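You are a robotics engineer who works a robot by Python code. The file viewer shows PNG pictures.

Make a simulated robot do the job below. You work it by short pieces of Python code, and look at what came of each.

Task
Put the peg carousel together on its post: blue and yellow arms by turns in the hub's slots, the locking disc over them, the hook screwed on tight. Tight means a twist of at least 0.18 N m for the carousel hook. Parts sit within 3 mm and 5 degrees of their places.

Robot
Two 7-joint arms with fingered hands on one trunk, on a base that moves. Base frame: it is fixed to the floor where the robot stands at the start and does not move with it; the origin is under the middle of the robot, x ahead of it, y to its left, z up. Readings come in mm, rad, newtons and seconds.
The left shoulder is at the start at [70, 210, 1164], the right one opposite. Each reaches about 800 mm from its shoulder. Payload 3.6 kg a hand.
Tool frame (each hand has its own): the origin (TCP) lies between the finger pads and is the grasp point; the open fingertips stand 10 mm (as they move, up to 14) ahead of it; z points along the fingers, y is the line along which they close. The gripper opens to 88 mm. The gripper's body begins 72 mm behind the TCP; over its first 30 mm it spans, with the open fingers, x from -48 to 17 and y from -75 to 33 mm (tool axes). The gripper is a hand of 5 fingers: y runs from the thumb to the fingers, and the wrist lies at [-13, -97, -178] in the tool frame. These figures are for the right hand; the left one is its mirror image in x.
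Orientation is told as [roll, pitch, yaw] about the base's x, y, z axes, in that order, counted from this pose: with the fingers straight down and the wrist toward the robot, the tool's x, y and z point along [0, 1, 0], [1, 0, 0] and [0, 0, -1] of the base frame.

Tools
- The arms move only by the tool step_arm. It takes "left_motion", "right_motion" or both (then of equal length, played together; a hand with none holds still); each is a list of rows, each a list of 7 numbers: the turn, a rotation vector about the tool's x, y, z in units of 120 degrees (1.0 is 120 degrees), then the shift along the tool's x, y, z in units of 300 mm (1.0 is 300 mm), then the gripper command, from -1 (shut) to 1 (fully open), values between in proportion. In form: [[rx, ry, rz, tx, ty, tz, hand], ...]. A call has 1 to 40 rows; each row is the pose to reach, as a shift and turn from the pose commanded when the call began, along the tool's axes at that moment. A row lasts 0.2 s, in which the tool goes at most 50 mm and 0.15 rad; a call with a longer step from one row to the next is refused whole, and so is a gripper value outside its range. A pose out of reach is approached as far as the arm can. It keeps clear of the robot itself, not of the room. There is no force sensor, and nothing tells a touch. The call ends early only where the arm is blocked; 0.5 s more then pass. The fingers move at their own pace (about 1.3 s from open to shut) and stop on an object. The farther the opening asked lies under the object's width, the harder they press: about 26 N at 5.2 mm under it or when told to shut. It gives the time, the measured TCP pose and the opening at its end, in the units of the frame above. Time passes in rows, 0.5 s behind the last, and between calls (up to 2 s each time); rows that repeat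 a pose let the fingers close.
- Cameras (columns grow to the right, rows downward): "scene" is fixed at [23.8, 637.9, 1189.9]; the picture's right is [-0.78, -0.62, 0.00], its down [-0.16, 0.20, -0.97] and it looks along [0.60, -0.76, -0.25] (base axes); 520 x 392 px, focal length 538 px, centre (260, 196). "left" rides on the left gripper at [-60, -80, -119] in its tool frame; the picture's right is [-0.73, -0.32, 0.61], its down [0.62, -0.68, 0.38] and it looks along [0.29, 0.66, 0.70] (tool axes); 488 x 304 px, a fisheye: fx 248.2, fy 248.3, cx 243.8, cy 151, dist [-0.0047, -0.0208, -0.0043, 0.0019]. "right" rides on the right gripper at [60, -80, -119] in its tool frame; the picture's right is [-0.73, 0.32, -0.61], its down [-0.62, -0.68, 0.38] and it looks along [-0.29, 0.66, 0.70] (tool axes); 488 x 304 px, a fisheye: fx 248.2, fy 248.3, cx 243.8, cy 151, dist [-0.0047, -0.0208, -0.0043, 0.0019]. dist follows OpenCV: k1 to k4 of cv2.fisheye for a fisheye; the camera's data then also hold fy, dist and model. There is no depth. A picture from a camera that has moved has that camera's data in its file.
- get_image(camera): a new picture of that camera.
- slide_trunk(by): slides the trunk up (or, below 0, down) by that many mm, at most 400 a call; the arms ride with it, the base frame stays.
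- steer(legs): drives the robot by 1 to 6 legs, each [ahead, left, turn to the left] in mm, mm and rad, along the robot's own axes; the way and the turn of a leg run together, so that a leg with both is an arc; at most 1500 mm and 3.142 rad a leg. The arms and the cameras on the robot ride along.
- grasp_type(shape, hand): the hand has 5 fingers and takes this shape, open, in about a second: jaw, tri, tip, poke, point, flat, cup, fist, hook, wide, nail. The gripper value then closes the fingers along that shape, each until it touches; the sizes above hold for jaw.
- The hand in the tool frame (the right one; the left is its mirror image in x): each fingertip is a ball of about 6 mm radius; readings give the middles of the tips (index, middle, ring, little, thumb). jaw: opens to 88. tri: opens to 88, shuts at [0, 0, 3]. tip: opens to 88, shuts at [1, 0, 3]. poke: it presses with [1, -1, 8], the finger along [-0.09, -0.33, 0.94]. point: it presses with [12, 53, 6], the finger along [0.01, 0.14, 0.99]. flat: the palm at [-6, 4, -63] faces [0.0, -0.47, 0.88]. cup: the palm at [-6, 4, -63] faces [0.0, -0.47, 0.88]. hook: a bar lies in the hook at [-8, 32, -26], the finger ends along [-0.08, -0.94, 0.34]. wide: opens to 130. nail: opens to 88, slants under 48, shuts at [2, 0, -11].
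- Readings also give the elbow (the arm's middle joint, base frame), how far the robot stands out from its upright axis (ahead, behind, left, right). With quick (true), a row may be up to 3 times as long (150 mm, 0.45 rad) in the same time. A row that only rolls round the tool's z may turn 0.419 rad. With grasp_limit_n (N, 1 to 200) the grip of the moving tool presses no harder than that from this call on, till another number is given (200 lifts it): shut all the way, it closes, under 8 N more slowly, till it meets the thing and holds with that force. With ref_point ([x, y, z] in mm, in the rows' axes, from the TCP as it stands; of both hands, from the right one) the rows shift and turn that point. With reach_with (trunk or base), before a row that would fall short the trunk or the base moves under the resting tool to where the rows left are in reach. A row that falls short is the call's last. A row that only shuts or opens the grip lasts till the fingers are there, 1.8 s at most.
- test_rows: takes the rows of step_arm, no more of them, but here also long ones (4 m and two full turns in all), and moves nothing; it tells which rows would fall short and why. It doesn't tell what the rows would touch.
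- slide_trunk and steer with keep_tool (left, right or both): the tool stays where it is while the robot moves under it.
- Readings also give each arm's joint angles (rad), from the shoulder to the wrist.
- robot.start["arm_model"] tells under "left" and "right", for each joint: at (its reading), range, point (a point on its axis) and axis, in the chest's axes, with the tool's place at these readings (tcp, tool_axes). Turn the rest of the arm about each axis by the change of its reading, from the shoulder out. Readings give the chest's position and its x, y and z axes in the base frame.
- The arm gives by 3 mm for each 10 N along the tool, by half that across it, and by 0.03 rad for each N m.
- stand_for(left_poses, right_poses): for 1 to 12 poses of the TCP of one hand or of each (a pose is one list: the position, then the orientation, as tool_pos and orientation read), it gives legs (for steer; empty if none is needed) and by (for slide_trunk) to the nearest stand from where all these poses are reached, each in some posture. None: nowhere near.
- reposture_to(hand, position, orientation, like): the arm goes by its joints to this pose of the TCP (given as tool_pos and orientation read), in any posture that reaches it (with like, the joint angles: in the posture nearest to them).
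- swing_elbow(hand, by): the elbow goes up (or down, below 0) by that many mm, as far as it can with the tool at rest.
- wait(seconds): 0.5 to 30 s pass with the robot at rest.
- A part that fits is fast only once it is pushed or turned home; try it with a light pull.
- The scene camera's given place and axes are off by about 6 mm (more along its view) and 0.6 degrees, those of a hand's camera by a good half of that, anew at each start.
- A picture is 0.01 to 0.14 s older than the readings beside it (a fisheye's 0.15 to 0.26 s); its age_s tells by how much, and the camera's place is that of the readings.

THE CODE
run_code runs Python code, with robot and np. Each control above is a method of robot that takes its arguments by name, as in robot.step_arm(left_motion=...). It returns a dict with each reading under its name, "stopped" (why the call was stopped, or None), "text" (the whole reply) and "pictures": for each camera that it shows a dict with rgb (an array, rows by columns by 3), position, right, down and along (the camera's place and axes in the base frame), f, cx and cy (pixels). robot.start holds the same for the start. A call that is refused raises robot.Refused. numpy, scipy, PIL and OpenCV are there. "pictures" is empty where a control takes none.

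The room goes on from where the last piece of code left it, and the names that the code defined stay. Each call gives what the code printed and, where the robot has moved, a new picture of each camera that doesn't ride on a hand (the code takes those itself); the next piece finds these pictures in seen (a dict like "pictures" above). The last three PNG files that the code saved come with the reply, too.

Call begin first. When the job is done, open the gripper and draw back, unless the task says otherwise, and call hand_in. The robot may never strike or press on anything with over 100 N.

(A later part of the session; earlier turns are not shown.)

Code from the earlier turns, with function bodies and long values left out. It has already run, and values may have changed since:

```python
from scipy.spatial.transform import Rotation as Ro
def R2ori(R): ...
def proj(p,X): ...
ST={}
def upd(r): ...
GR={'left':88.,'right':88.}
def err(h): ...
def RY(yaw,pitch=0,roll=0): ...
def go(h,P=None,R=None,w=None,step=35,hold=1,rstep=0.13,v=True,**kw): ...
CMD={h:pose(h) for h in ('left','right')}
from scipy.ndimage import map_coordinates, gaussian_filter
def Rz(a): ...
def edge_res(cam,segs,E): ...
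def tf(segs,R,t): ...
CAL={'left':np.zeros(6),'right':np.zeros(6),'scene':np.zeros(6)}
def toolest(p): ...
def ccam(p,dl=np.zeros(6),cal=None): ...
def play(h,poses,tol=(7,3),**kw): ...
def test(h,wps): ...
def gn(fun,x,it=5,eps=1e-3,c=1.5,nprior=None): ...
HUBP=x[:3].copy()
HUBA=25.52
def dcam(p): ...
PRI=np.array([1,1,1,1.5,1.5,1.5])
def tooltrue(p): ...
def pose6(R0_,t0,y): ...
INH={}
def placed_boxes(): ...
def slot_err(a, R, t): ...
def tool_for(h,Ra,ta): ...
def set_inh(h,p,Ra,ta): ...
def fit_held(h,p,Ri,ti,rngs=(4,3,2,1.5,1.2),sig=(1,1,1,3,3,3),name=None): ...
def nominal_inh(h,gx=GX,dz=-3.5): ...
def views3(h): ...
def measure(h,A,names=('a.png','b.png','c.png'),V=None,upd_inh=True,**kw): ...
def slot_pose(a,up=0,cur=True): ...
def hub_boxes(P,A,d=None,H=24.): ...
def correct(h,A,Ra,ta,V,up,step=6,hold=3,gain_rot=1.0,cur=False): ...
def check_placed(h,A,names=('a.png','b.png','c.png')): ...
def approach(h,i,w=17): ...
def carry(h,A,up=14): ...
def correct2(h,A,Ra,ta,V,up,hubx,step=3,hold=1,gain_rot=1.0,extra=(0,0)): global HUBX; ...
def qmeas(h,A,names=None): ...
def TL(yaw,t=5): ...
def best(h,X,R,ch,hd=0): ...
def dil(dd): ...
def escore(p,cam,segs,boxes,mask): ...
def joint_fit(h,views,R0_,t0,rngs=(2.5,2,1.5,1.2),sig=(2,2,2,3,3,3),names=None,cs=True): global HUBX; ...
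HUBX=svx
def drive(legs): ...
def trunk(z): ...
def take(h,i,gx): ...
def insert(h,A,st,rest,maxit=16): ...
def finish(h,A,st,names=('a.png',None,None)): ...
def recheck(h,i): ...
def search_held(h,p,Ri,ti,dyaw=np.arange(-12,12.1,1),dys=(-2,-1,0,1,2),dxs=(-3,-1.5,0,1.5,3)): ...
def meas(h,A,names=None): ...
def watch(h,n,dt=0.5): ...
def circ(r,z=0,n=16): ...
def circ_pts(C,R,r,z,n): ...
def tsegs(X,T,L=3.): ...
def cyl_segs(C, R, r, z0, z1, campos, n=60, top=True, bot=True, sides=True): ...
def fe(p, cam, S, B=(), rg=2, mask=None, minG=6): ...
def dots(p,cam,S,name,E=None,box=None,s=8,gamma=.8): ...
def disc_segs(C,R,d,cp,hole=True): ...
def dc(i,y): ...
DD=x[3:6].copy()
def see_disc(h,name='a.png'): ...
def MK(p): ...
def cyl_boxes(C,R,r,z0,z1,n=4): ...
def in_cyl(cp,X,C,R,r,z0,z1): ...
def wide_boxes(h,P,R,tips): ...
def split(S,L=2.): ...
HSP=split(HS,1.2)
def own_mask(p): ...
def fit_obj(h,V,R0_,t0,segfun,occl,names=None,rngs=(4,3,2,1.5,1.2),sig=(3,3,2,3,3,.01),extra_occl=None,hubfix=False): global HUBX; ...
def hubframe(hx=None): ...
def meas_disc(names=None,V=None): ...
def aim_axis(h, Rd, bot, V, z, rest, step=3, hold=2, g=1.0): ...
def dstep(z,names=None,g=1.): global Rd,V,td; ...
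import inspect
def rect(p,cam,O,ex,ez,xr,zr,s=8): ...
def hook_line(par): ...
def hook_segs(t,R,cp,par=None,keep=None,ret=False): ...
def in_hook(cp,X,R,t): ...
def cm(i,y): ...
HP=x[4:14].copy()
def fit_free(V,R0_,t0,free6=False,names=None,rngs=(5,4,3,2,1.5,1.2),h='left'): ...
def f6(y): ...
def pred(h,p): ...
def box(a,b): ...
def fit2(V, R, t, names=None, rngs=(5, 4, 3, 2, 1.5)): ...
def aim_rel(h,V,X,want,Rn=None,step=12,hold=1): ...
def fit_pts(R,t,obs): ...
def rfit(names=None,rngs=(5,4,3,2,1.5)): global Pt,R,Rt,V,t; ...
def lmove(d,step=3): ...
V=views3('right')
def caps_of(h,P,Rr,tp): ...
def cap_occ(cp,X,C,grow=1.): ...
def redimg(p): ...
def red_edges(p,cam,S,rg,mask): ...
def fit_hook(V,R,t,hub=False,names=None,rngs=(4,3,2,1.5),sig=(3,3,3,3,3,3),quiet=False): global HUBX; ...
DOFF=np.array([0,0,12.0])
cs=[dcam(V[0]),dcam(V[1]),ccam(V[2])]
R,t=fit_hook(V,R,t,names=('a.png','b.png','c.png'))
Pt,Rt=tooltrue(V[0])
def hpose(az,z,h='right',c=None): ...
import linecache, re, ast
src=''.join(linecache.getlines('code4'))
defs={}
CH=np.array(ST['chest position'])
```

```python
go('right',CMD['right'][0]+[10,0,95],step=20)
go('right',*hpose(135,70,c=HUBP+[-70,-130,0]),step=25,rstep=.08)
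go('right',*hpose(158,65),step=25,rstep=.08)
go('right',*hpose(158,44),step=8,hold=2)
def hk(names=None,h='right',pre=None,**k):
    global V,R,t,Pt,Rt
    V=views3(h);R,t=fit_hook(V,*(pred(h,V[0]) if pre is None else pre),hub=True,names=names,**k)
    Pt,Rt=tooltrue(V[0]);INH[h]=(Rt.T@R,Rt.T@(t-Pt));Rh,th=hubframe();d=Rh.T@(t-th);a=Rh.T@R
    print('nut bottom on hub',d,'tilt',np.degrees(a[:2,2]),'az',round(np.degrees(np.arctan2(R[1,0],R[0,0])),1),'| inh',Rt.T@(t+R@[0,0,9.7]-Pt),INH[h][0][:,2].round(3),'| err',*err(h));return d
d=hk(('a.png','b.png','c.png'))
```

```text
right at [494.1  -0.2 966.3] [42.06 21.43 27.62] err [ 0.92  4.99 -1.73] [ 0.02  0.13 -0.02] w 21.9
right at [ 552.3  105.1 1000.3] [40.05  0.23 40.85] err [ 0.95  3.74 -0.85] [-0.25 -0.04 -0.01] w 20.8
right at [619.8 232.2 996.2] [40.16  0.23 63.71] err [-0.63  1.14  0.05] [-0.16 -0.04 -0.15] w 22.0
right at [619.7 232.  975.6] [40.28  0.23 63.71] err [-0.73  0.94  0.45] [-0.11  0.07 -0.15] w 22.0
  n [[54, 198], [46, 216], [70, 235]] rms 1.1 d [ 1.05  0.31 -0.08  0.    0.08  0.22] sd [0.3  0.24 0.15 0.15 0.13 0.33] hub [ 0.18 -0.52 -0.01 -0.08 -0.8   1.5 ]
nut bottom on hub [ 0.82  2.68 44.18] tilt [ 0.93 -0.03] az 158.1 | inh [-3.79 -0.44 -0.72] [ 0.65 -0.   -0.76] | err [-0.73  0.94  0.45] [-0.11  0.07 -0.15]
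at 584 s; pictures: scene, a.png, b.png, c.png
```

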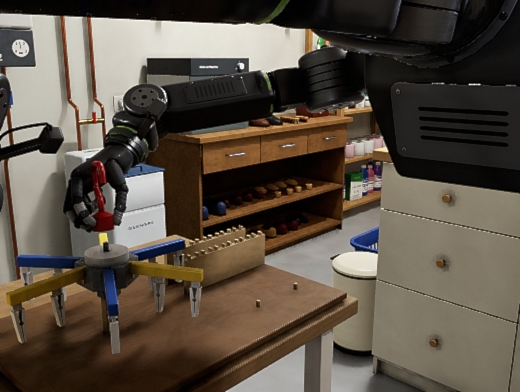

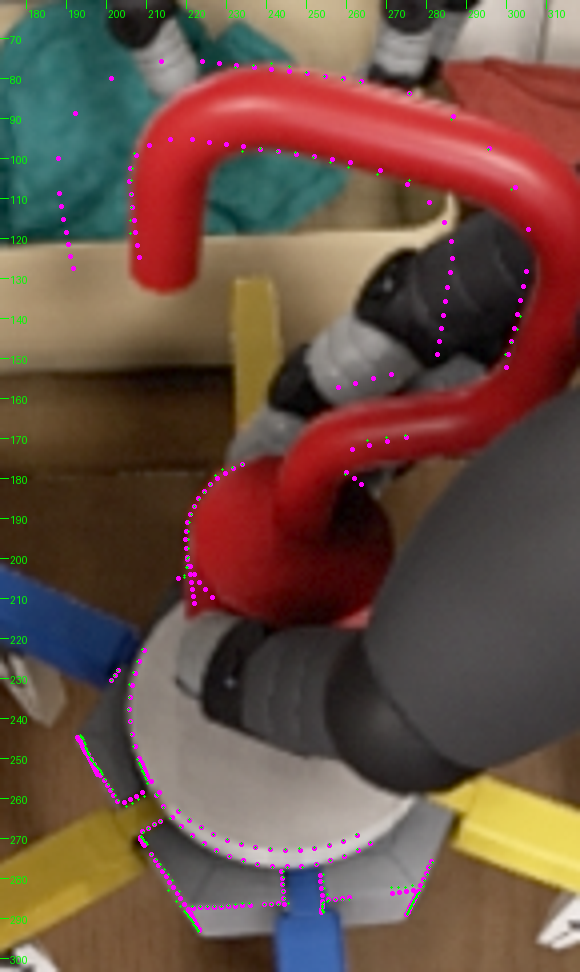

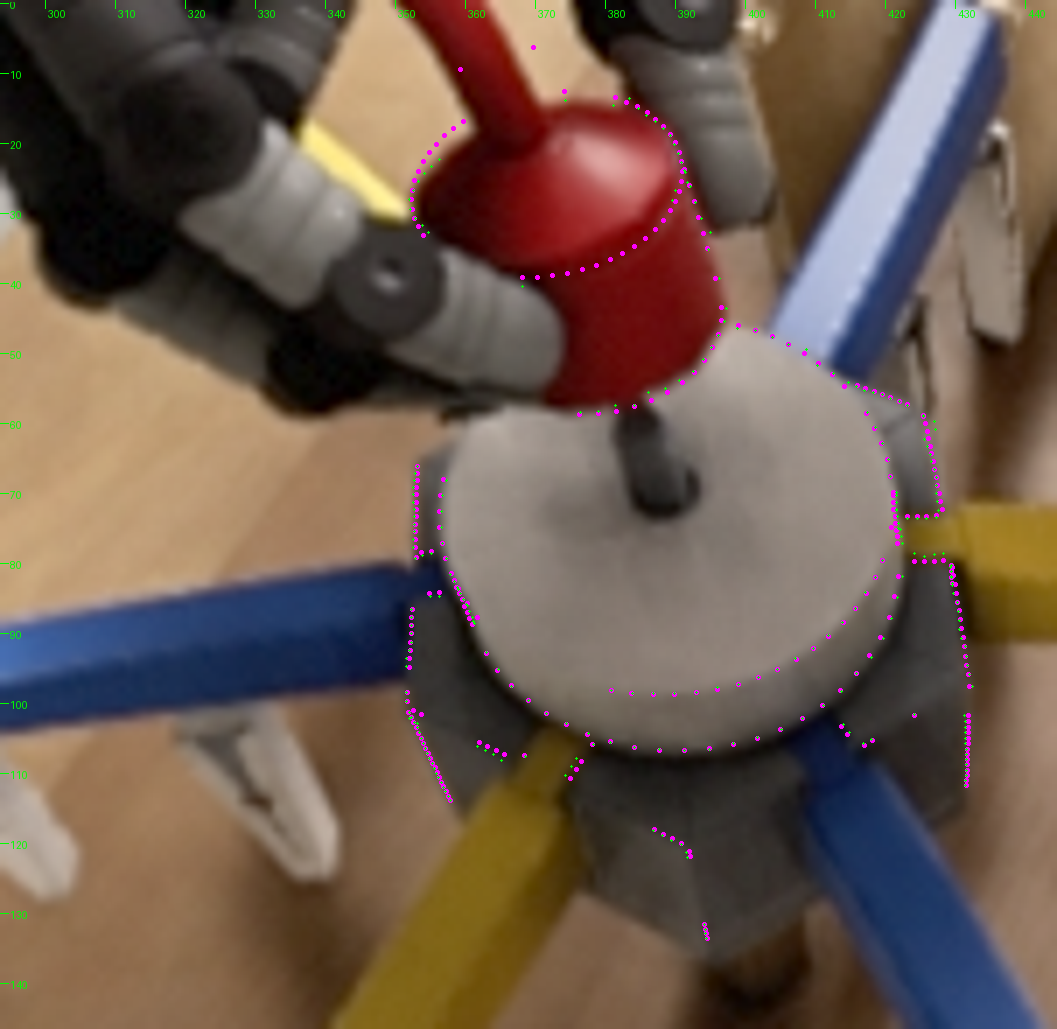

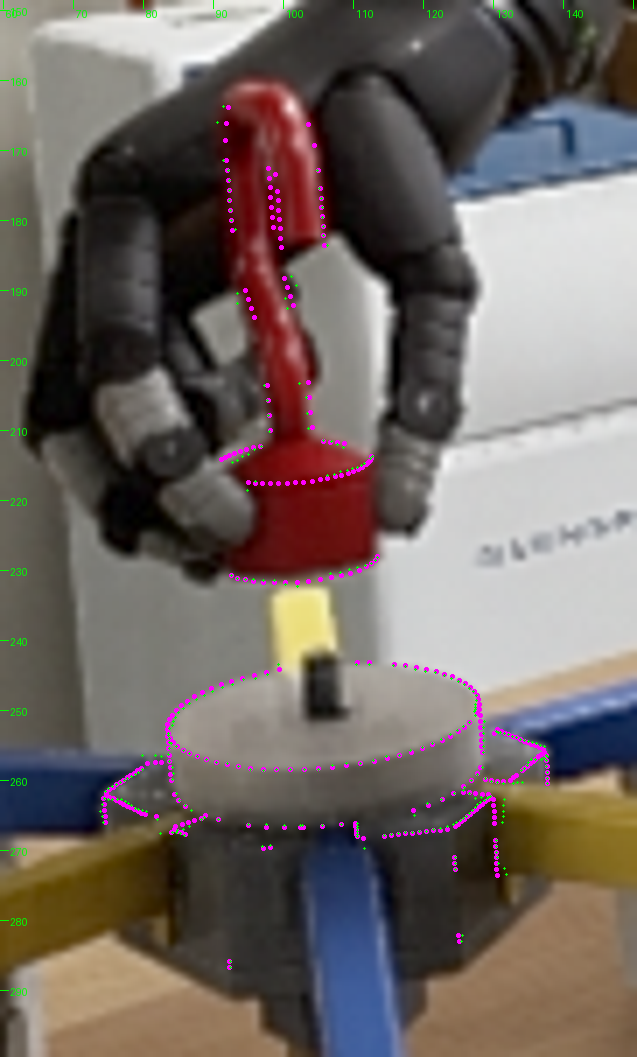

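```python
from scipy.optimize import minimize
from scipy.ndimage import distance_transform_edt
def coarse(V,R,t,piv=9.7,axes=None):
    L=np.concatenate([hook_line(HP)[0][::2],[[0,0,8],[0,0,14],[0,0,20]]]);cams=[dcam(p) if p['cam']!='scene' else ccam(p) for p in V];sd=[];allc=[]
    for p in V:
        if p['cam']!='scene': allc+=caps_of(p['cam'],*toolest(p),p['tips'])
        m=redimg(p)>.25;sd.append(distance_transform_edt(~m)-distance_transform_edt(m))
    ks=[~cap_occ(c['position'],L@R.T+t,allc,2) for c in cams];c0=t+R@[0,0,piv]
    def P6(y):
        R_=R@Ro.from_rotvec(np.radians(y[3:])).as_matrix();return R_,c0+y[:3]-R_@[0,0,piv]
    def cost(y):
        R_,t_=P6(y);X=L@R_.T+t_;s=0
        for c,k,D in zip(cams,ks,sd):
            if not k.any(): continue
            uv=proj(c,X[k]);mm=np.linalg.norm(X[k]-c['position'],axis=1)/c['f'];ok=(uv[:,0]>2)&(uv[:,1]>2)&(uv[:,0]<D.shape[1]-3)&(uv[:,1]<D.shape[0]-3)
            d=np.clip(map_coordinates(D,uv[:,::-1].T,order=1,mode='nearest')*mm+3.8,0,14);s+=np.log1p((np.where(ok,d,1)/2)**2).sum()
        return s+((y[:3]/2)**2).sum()+((y[3:]/8)**2).sum()
    G=[np.array([0,0,0,a,b,c_]) for a in (-4,0,4) for b in range(-12,13,3) for c_ in (-10,0,10)];y=min(G,key=cost)
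    y=minimize(cost,y,method='Powell',options=dict(xtol=.05,ftol=1e-3,maxfev=700)).x
    return P6(y)
def hk(names=None,h='right',pre=None,new=True,**k):
    global V,R,t,Pt,Rt
    if new: V=views3(h)
    R,t=fit_hook(V,*coarse(V,*(pred(h,V[0]) if pre is None else pre)),hub=True,names=names,**k)
    Pt,Rt=tooltrue(V[0]);INH[h]=(Rt.T@R,Rt.T@(t-Pt));Rh,th=hubframe();d=Rh.T@(t-th);a=Rh.T@R
    print('nut bottom on hub',d,'tilt',np.degrees(a[:2,2]),'az',round(np.degrees(np.arctan2(R[1,0],R[0,0])),1),'| inh',Rt.T@(t+R@[0,0,9.7]-Pt),np.degrees(np.arcsin(INH[h][0][:,2])).round(1),'| err',*err(h));return d
d=hk(('a.png','b.png','c.png'),new=False)
print('right tips in hook',(V[0]['tips'][[0,1,4]]@Rt.T+Pt-t)@R)
d=hk()
```

```text
n [[84, 192], [59, 184], [73, 221]] rms 1.02 d [-0.77  0.63  1.3   1.97  0.9   2.2 ] sd [0.3  0.23 0.15 0.12 0.1  0.27] hub [ 0.33 -0.79 -0.2  -0.01 -0.78  1.38]
nut bottom on hub [-0.96  3.46 44.06] tilt [ 8.22 -3.64] az 160.0 | inh [-3.03 -0.71 -0.84] [ 32.1   0.1 -57.9] | err [-0.73  0.94  0.45] [-0.11  0.07 -0.15]
right tips in hook [[  7.86 -16.75  11.58]
 [ -3.2  -17.27   3.99]
 [  5.64  16.88   9.53]]
  n [[80, 186], [59, 185], [71, 214]] rms 0.99 d [ 0.33 -0.24  0.99  1.19  0.14  2.43] sd [0.3  0.23 0.15 0.13 0.1  0.27] hub [ 0.53 -0.9  -0.28 -0.05 -0.81  1.35]
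nut bottom on hub [-0.93  3.45 44.04] tilt [ 8.28 -3.72] az 160.1 | inh [-3.02 -0.72 -0.86] [ 32.1   0.  -57.9] | err [-0.73  0.94  0.45] [-0.11  0.07 -0.15]
at 584 s; pictures: a.png, b.png, c.png
```

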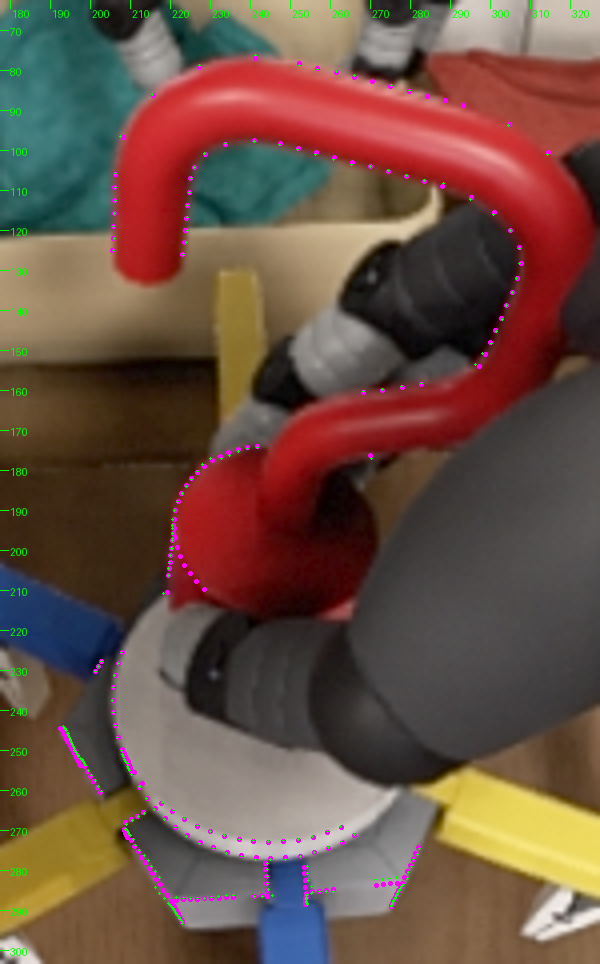

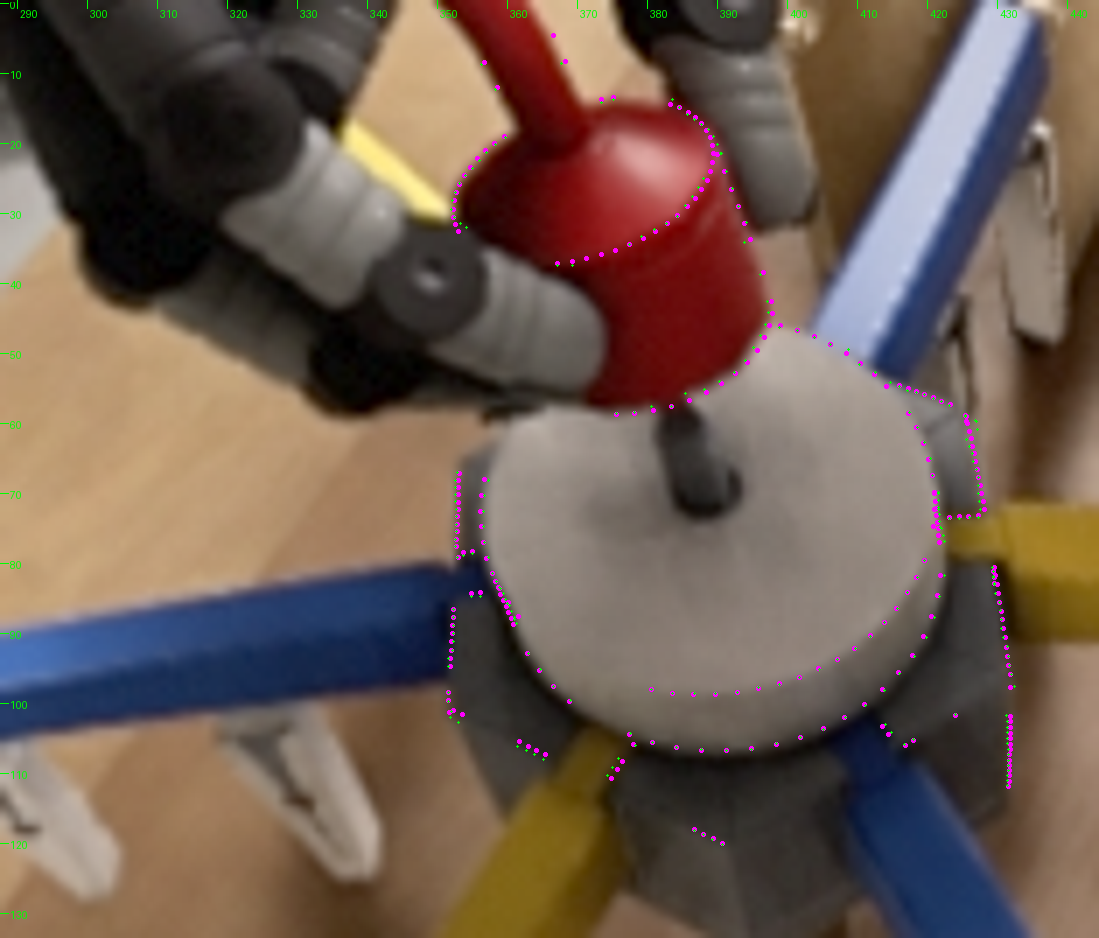

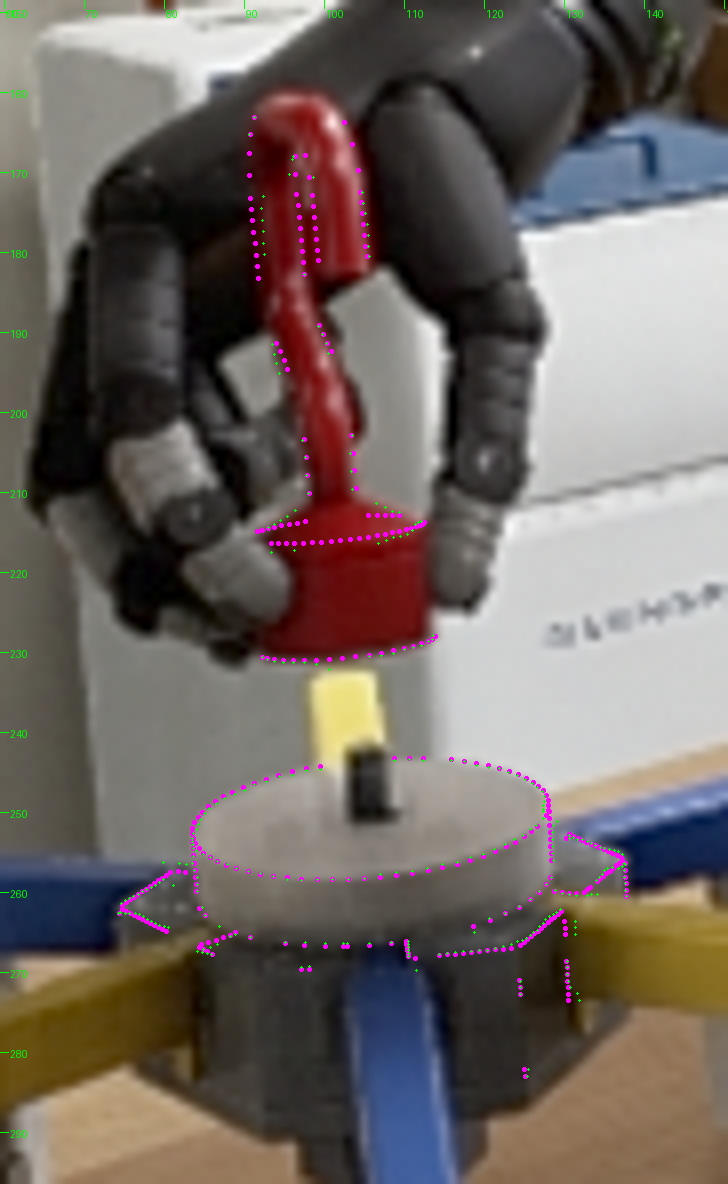

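```python
aim_axis('right',R,t,V,33,HUBX,step=4,hold=2)
d=hk()
aim_axis('right',R,t,V,31,HUBX,step=4,hold=2)
d=hk()
upd(robot.wait(seconds=2))
d=hk(('a.png','b.png','c.png'));print(V[0]['tips'][[0,1,4]])
```

```text
n [[83, 192], [48, 188], [76, 190]] rms 0.94 d [ 1.01  0.6   0.03  1.53 -0.23 -0.49] sd [0.3  0.23 0.15 0.13 0.11 0.26] hub [ 0.73 -0.86 -0.15 -0.02 -1.04  1.78]
nut bottom on hub [ 1.37  0.78 32.8 ] tilt [-0.31  0.09] az 159.4 | inh [-3.47 -0.57 -1.05] [ 32.6  -0.  -57.4] | err [-0.63  1.42  2.13] [ 0.09 -0.02  0.1 ]
  n [[87, 182], [51, 179], [81, 189]] rms 0.97 d [ 0.13  0.89  0.34  0.74 -0.45 -0.1 ] sd [0.3  0.24 0.15 0.13 0.11 0.25] hub [ 0.92 -0.97 -0.25  0.08 -1.03  1.97]
nut bottom on hub [ 0.7  -0.59 29.97] tilt [-0.25  0.46] az 159.6 | inh [-3.48 -0.74 -1.05] [ 32.6   0.2 -57.4] | err [ 1.52  1.36 -1.06] [-0.09 -0.28  0.1 ]
  n [[85, 185], [46, 183], [81, 190]] rms 0.91 d [ 0.45  0.99  0.28  0.83 -0.66  0.06] sd [0.3  0.24 0.15 0.13 0.1  0.23] hub [ 0.98 -1.   -0.23  0.07 -0.97  1.92]
nut bottom on hub [ 0.81 -0.29 29.73] tilt [-0.44  0.28] az 159.6 | inh [-3.38 -0.27 -1.13] [ 32.6  -0.  -57.4] | err [ 1.52  1.36 -1.16] [-0.09 -0.28  0.1 ]
[[  7.5  15.5   2.7]
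 [ -7.6  17.5   3. ]
 [  0.1 -16.9   2.5]]
at 588 s; pictures: scene, a.png, b.png, c.png
```

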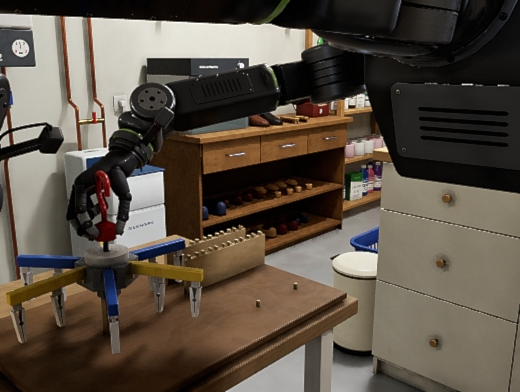

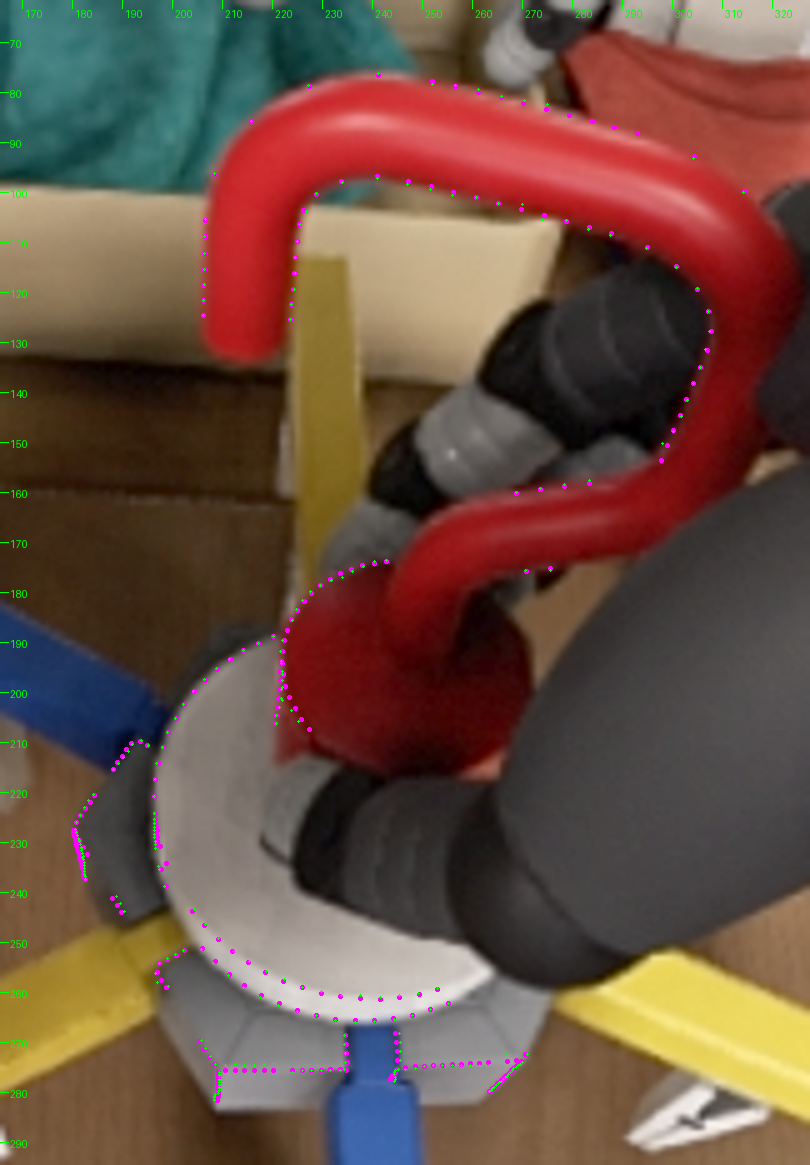

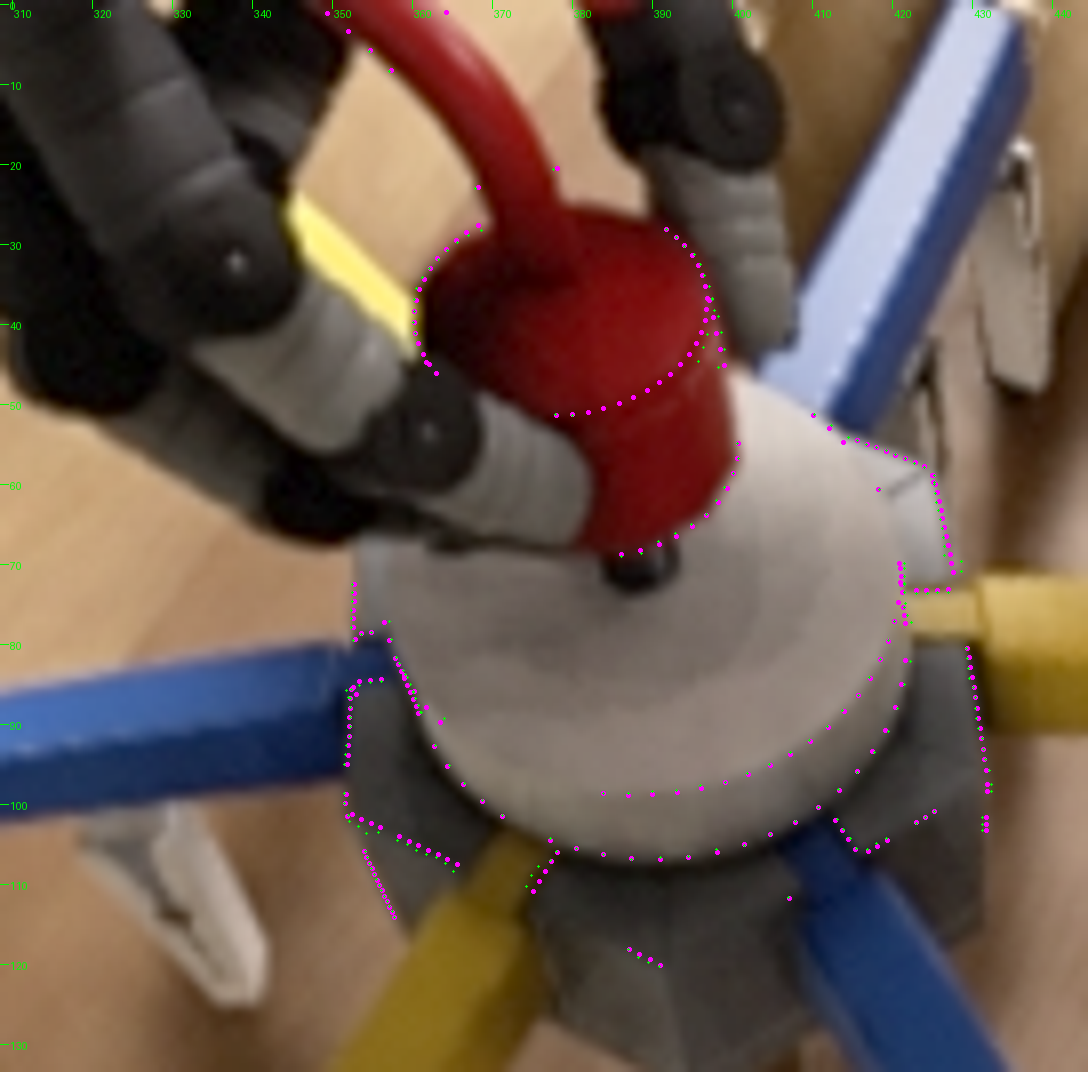

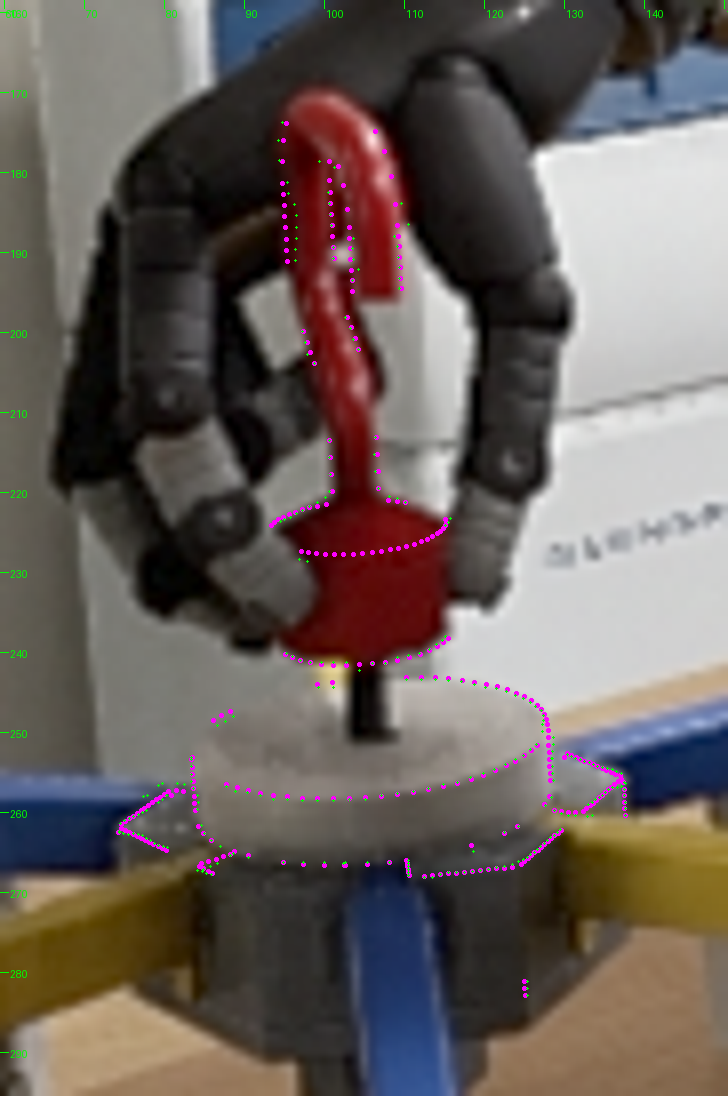

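```python
LOG=[]
def down(dz,g=.7,h='right'):
    Rh,th=hubframe();d=Rh.T@(t-th);go(h,CMD[h][0]+Rh@np.array([-d[0]*g,-d[1]*g,-dz]),step=2,hold=1,v=False)
zc=d[2]
for k in range(6):
    down(2.0,g=.7 if d[2]>25.5 else 0);zc-=2.0
    d=hk(quiet=True);print('   cmd z',round(zc,1),'lag',round(d[2]-zc,1),HUBX)
    if d[2]-zc>2.2: break
d=hk(('a.png','b.png','c.png'),new=False)
```

```text
nut bottom on hub [ 0.19  0.29 29.3 ] tilt [-0.4   0.24] az 159.7 | inh [-3.43 -0.36 -1.19] [ 32.7  -0.  -57.3] | err [-0.94  2.27  0.75] [-0.09 -0.28  0.1 ]
   cmd z 27.7 lag 1.6 [ 0.8  -0.83 -0.2   0.02 -1.02  1.9 ]
nut bottom on hub [ 0.15 -0.58 26.56] tilt [-0.34  0.42] az 160.0 | inh [-3.48 -0.34 -1.03] [ 32.7   0.2 -57.3] | err [-1.25  2.57  0.05] [ 0.08 -0.18  0.16]
   cmd z 25.7 lag 0.8 [ 0.74 -0.82 -0.16  0.1  -1.02  1.91]
nut bottom on hub [-0.46 -0.13 24.66] tilt [-0.42  0.45] az 159.8 | inh [-3.48 -0.24 -1.11] [ 32.7   0.1 -57.3] | err [-0.17  1.17 -0.15] [-0.09 -0.41  0.04]
   cmd z 23.7 lag 0.9 [ 0.78 -0.9  -0.22  0.1  -1.04  1.78]
nut bottom on hub [-1.11 -0.   24.54] tilt [-2.35  1.9 ] az 159.6 | inh [-2.76 -0.68 -1.74] [ 35.    0.9 -55. ] | err [-1.1   0.67  1.85] [ 0.01 -0.46  0.04]
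   cmd z 21.7 lag 2.8 [ 0.94 -0.9  -0.18 -0.09 -0.84  1.83]
  n [[91, 163], [50, 170], [77, 177]] rms 0.99 d [ 0.52  0.22 -0.04  0.88  0.47 -0.18] sd [0.3  0.24 0.16 0.13 0.1  0.22] hub [ 0.98 -0.93 -0.19 -0.09 -0.83  1.83]
nut bottom on hub [-1.11  0.   24.54] tilt [-2.36  1.9 ] az 159.6 | inh [-2.76 -0.68 -1.75] [ 35.    0.9 -55. ] | err [-1.1   0.67  1.85] [ 0.01 -0.46  0.04]
at 591 s; pictures: scene, a.png, b.png, c.png
```

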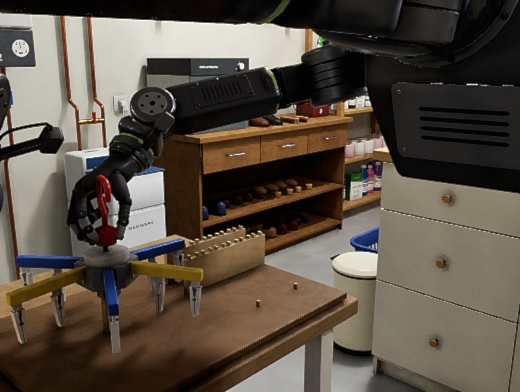

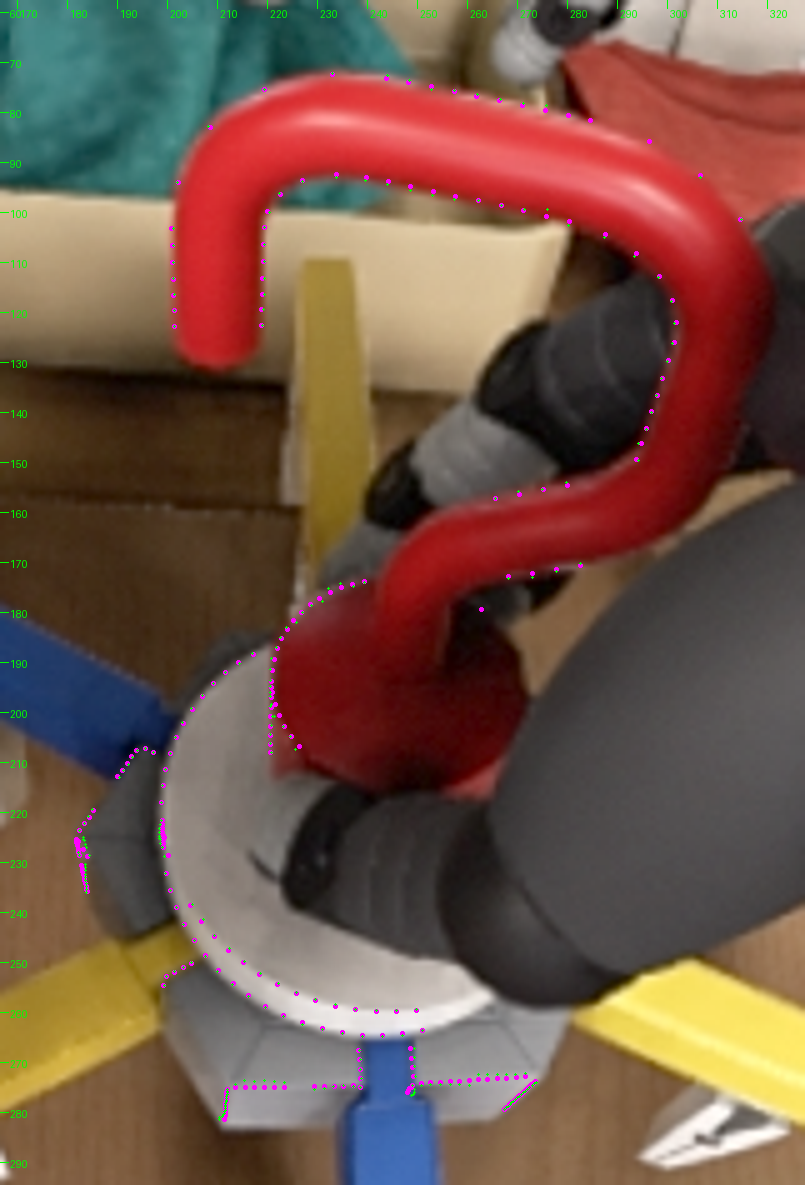

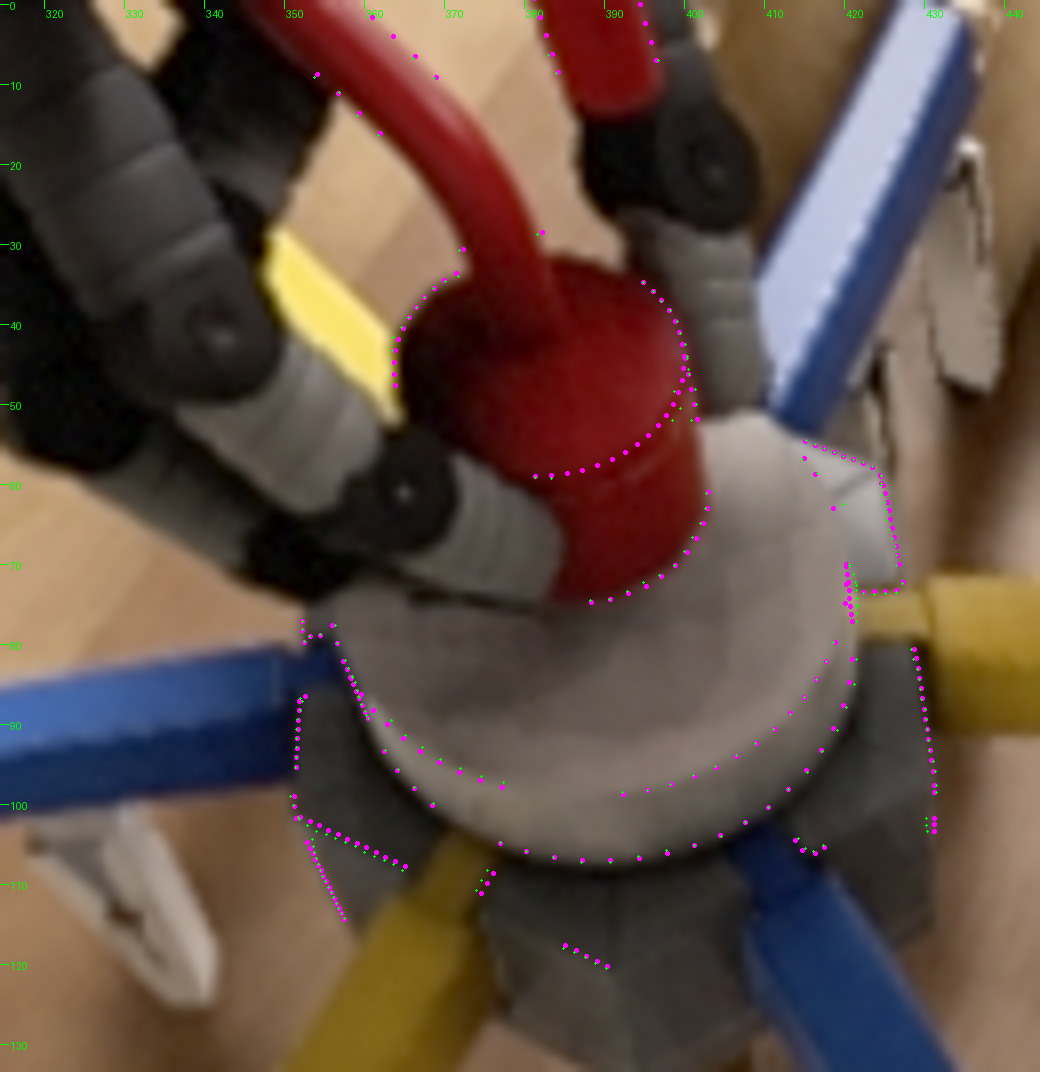

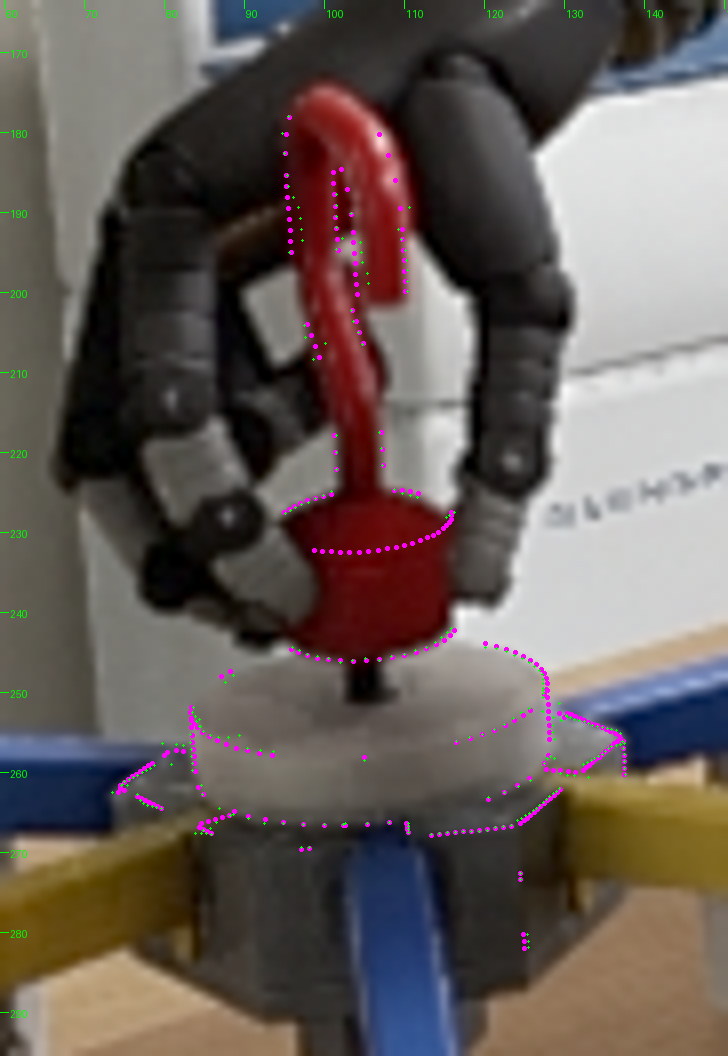

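```python
go('right',CMD['right'][0]+[0,0,2.5],step=2,hold=1,v=False)
d=hk(quiet=True)
for k in range(3):
    aim_axis('right',R,t,V,25.3,HUBX,step=2,hold=2)
    d=hk(quiet=True)
    if np.hypot(*d[:2])<.45: break
zc=d[2]
for k in range(4):
    down(1.2,g=.5);zc-=1.2
    d=hk(quiet=True);print('   cmd z',round(zc,1),'lag',round(d[2]-zc,1),HUBX)
    if d[2]-zc>1.3: break
```

```text
nut bottom on hub [ 0.76  0.88 24.19] tilt [-0.47 -0.25] az 160.6 | inh [-3.55 -0.47 -1.22] [ 32.6  -0.5 -57.4] | err [1.4  3.27 0.65] [-0.09 -0.41  0.04]
nut bottom on hub [ 0.06 -0.68 25.29] tilt [ 0.08 -0.52] az 161.2 | inh [-3.54 -0.47 -1.37] [ 32.3  -1.  -57.7] | err [1.76 2.42 0.14] [-0.06 -0.31  0.05]
nut bottom on hub [ 0.62  0.05 25.45] tilt [-0.07  0.16] az 161.4 | inh [-3.61 -0.54 -1.44] [ 32.4  -1.  -57.6] | err [ 1.36  2.15 -1.04] [-0.23 -0.19 -0.05]
nut bottom on hub [-0.68  0.65 25.48] tilt [-0.07  0.41] az 161.3 | inh [-3.65 -0.47 -1.35] [ 32.4  -0.9 -57.6] | err [ 0.76  2.66 -0.59] [-0.39 -0.27 -0.05]
nut bottom on hub [-0.92  0.45 25.12] tilt [0.06 0.68] az 160.8 | inh [-3.54 -0.77 -1.48] [ 32.4  -0.6 -57.6] | err [ 0.79  2.97 -0.5 ] [-0.44 -0.12  0.12]
   cmd z 24.3 lag 0.8 [ 0.95 -0.93 -0.24  0.05 -0.91  2.34]
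nut bottom on hub [-0.47 -0.35 24.4 ] tilt [0.15 0.82] az 160.5 | inh [-3.54 -0.68 -1.5 ] [ 32.5  -0.6 -57.5] | err [-0.8   2.37  1.2 ] [-0.55 -0.32  0.06]
   cmd z 23.1 lag 1.3 [ 0.89 -1.02 -0.2   0.02 -1.17  2.34]
at 596 s; pictures: scene
```

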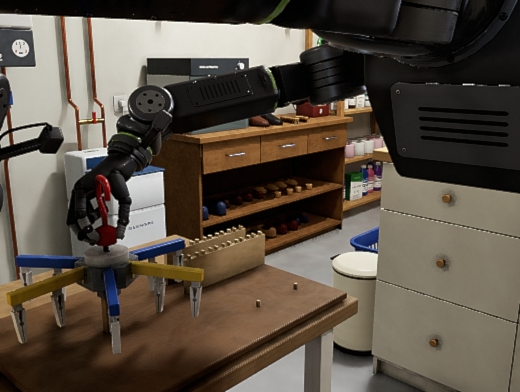

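```python
def turn(da,dz,h='right',g=.5,rstep=4.,hold=1):
    # turn the commanded pose about the stud's axis
    Rh,th=hubframe();a=Rh[:,2];Pc,Rc=CMD[h];Pt_,Rt_=tooltrue(V[0]);d=Rh.T@(t-th);n=max(1,int(np.ceil(abs(da)/rstep)));ps=[]
    rel=Pt_-t
    for k in range(1,n+1):
        Q=Ro.from_rotvec(a*np.radians(da*k/n)).as_matrix();ps.append((Pc+Q@rel-rel+Rh@np.array([-d[0]*g,-d[1]*g,-dz])*k/n,Q@Rc,GR[h]))
    play(h,ps+[ps[-1]]*hold)
down(0.8,g=.5);d=hk(quiet=True)
for k in range(2):
    turn(-20,.2);d=hk(quiet=True);print(HUBX,V[0]['tips'][[0,1,4]].round(1).tolist())
d=hk(('a.png','b.png','c.png'),new=False)
```

```text
nut bottom on hub [-0.18 -0.33 24.01] tilt [0.26 1.15] az 160.9 | inh [-3.46 -0.67 -1.51] [ 32.6  -0.4 -57.4] | err [-1.05  2.09  1.59] [-0.44 -0.37  0.06]
nut bottom on hub [-0.07  0.3  22.18] tilt [1.86 1.58] az 139.0 | inh [-3.5  -0.23 -0.92] [ 32.6   0.6 -57.4] | err [-0.45  1.04  1.26] [-0.29 -0.04  0.28]
[ 0.65 -1.45 -0.19  0.3  -1.78  1.49] [[5.5, 15.5, 2.7], [-7.0, 16.7, 3.3], [1.0, -16.7, 2.0]]
nut bottom on hub [ 0.96 -0.5  20.5 ] tilt [0.01 0.48] az 122.4 | inh [-4.19 -0.1  -1.14] [ 32.9  -0.8 -57.1] | err [-0.12  1.71 -0.88] [-0.41 -0.23  0.22]
[ 0.66 -1.18 -0.01  0.06 -1.18  1.54] [[6.8, 14.6, 3.9], [-7.0, 16.7, 3.3], [-0.9, -17.2, 2.4]]
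  n [[84, 149], [42, 166], [76, 202]] rms 1.04 d [ 0.86  0.41  1.18  1.14 -0.48 -0.01] sd [0.31 0.22 0.16 0.1  0.12 0.25] hub [ 0.52 -1.08  0.04  0.04 -1.14  1.44]
nut bottom on hub [ 0.95 -0.51 20.5 ] tilt [-0.02  0.45] az 122.4 | inh [-4.18 -0.1  -1.13] [ 32.9  -0.8 -57.1] | err [-0.12  1.71 -0.88] [-0.41 -0.23  0.22]
at 599 s; pictures: scene, a.png, b.png, c.png
```

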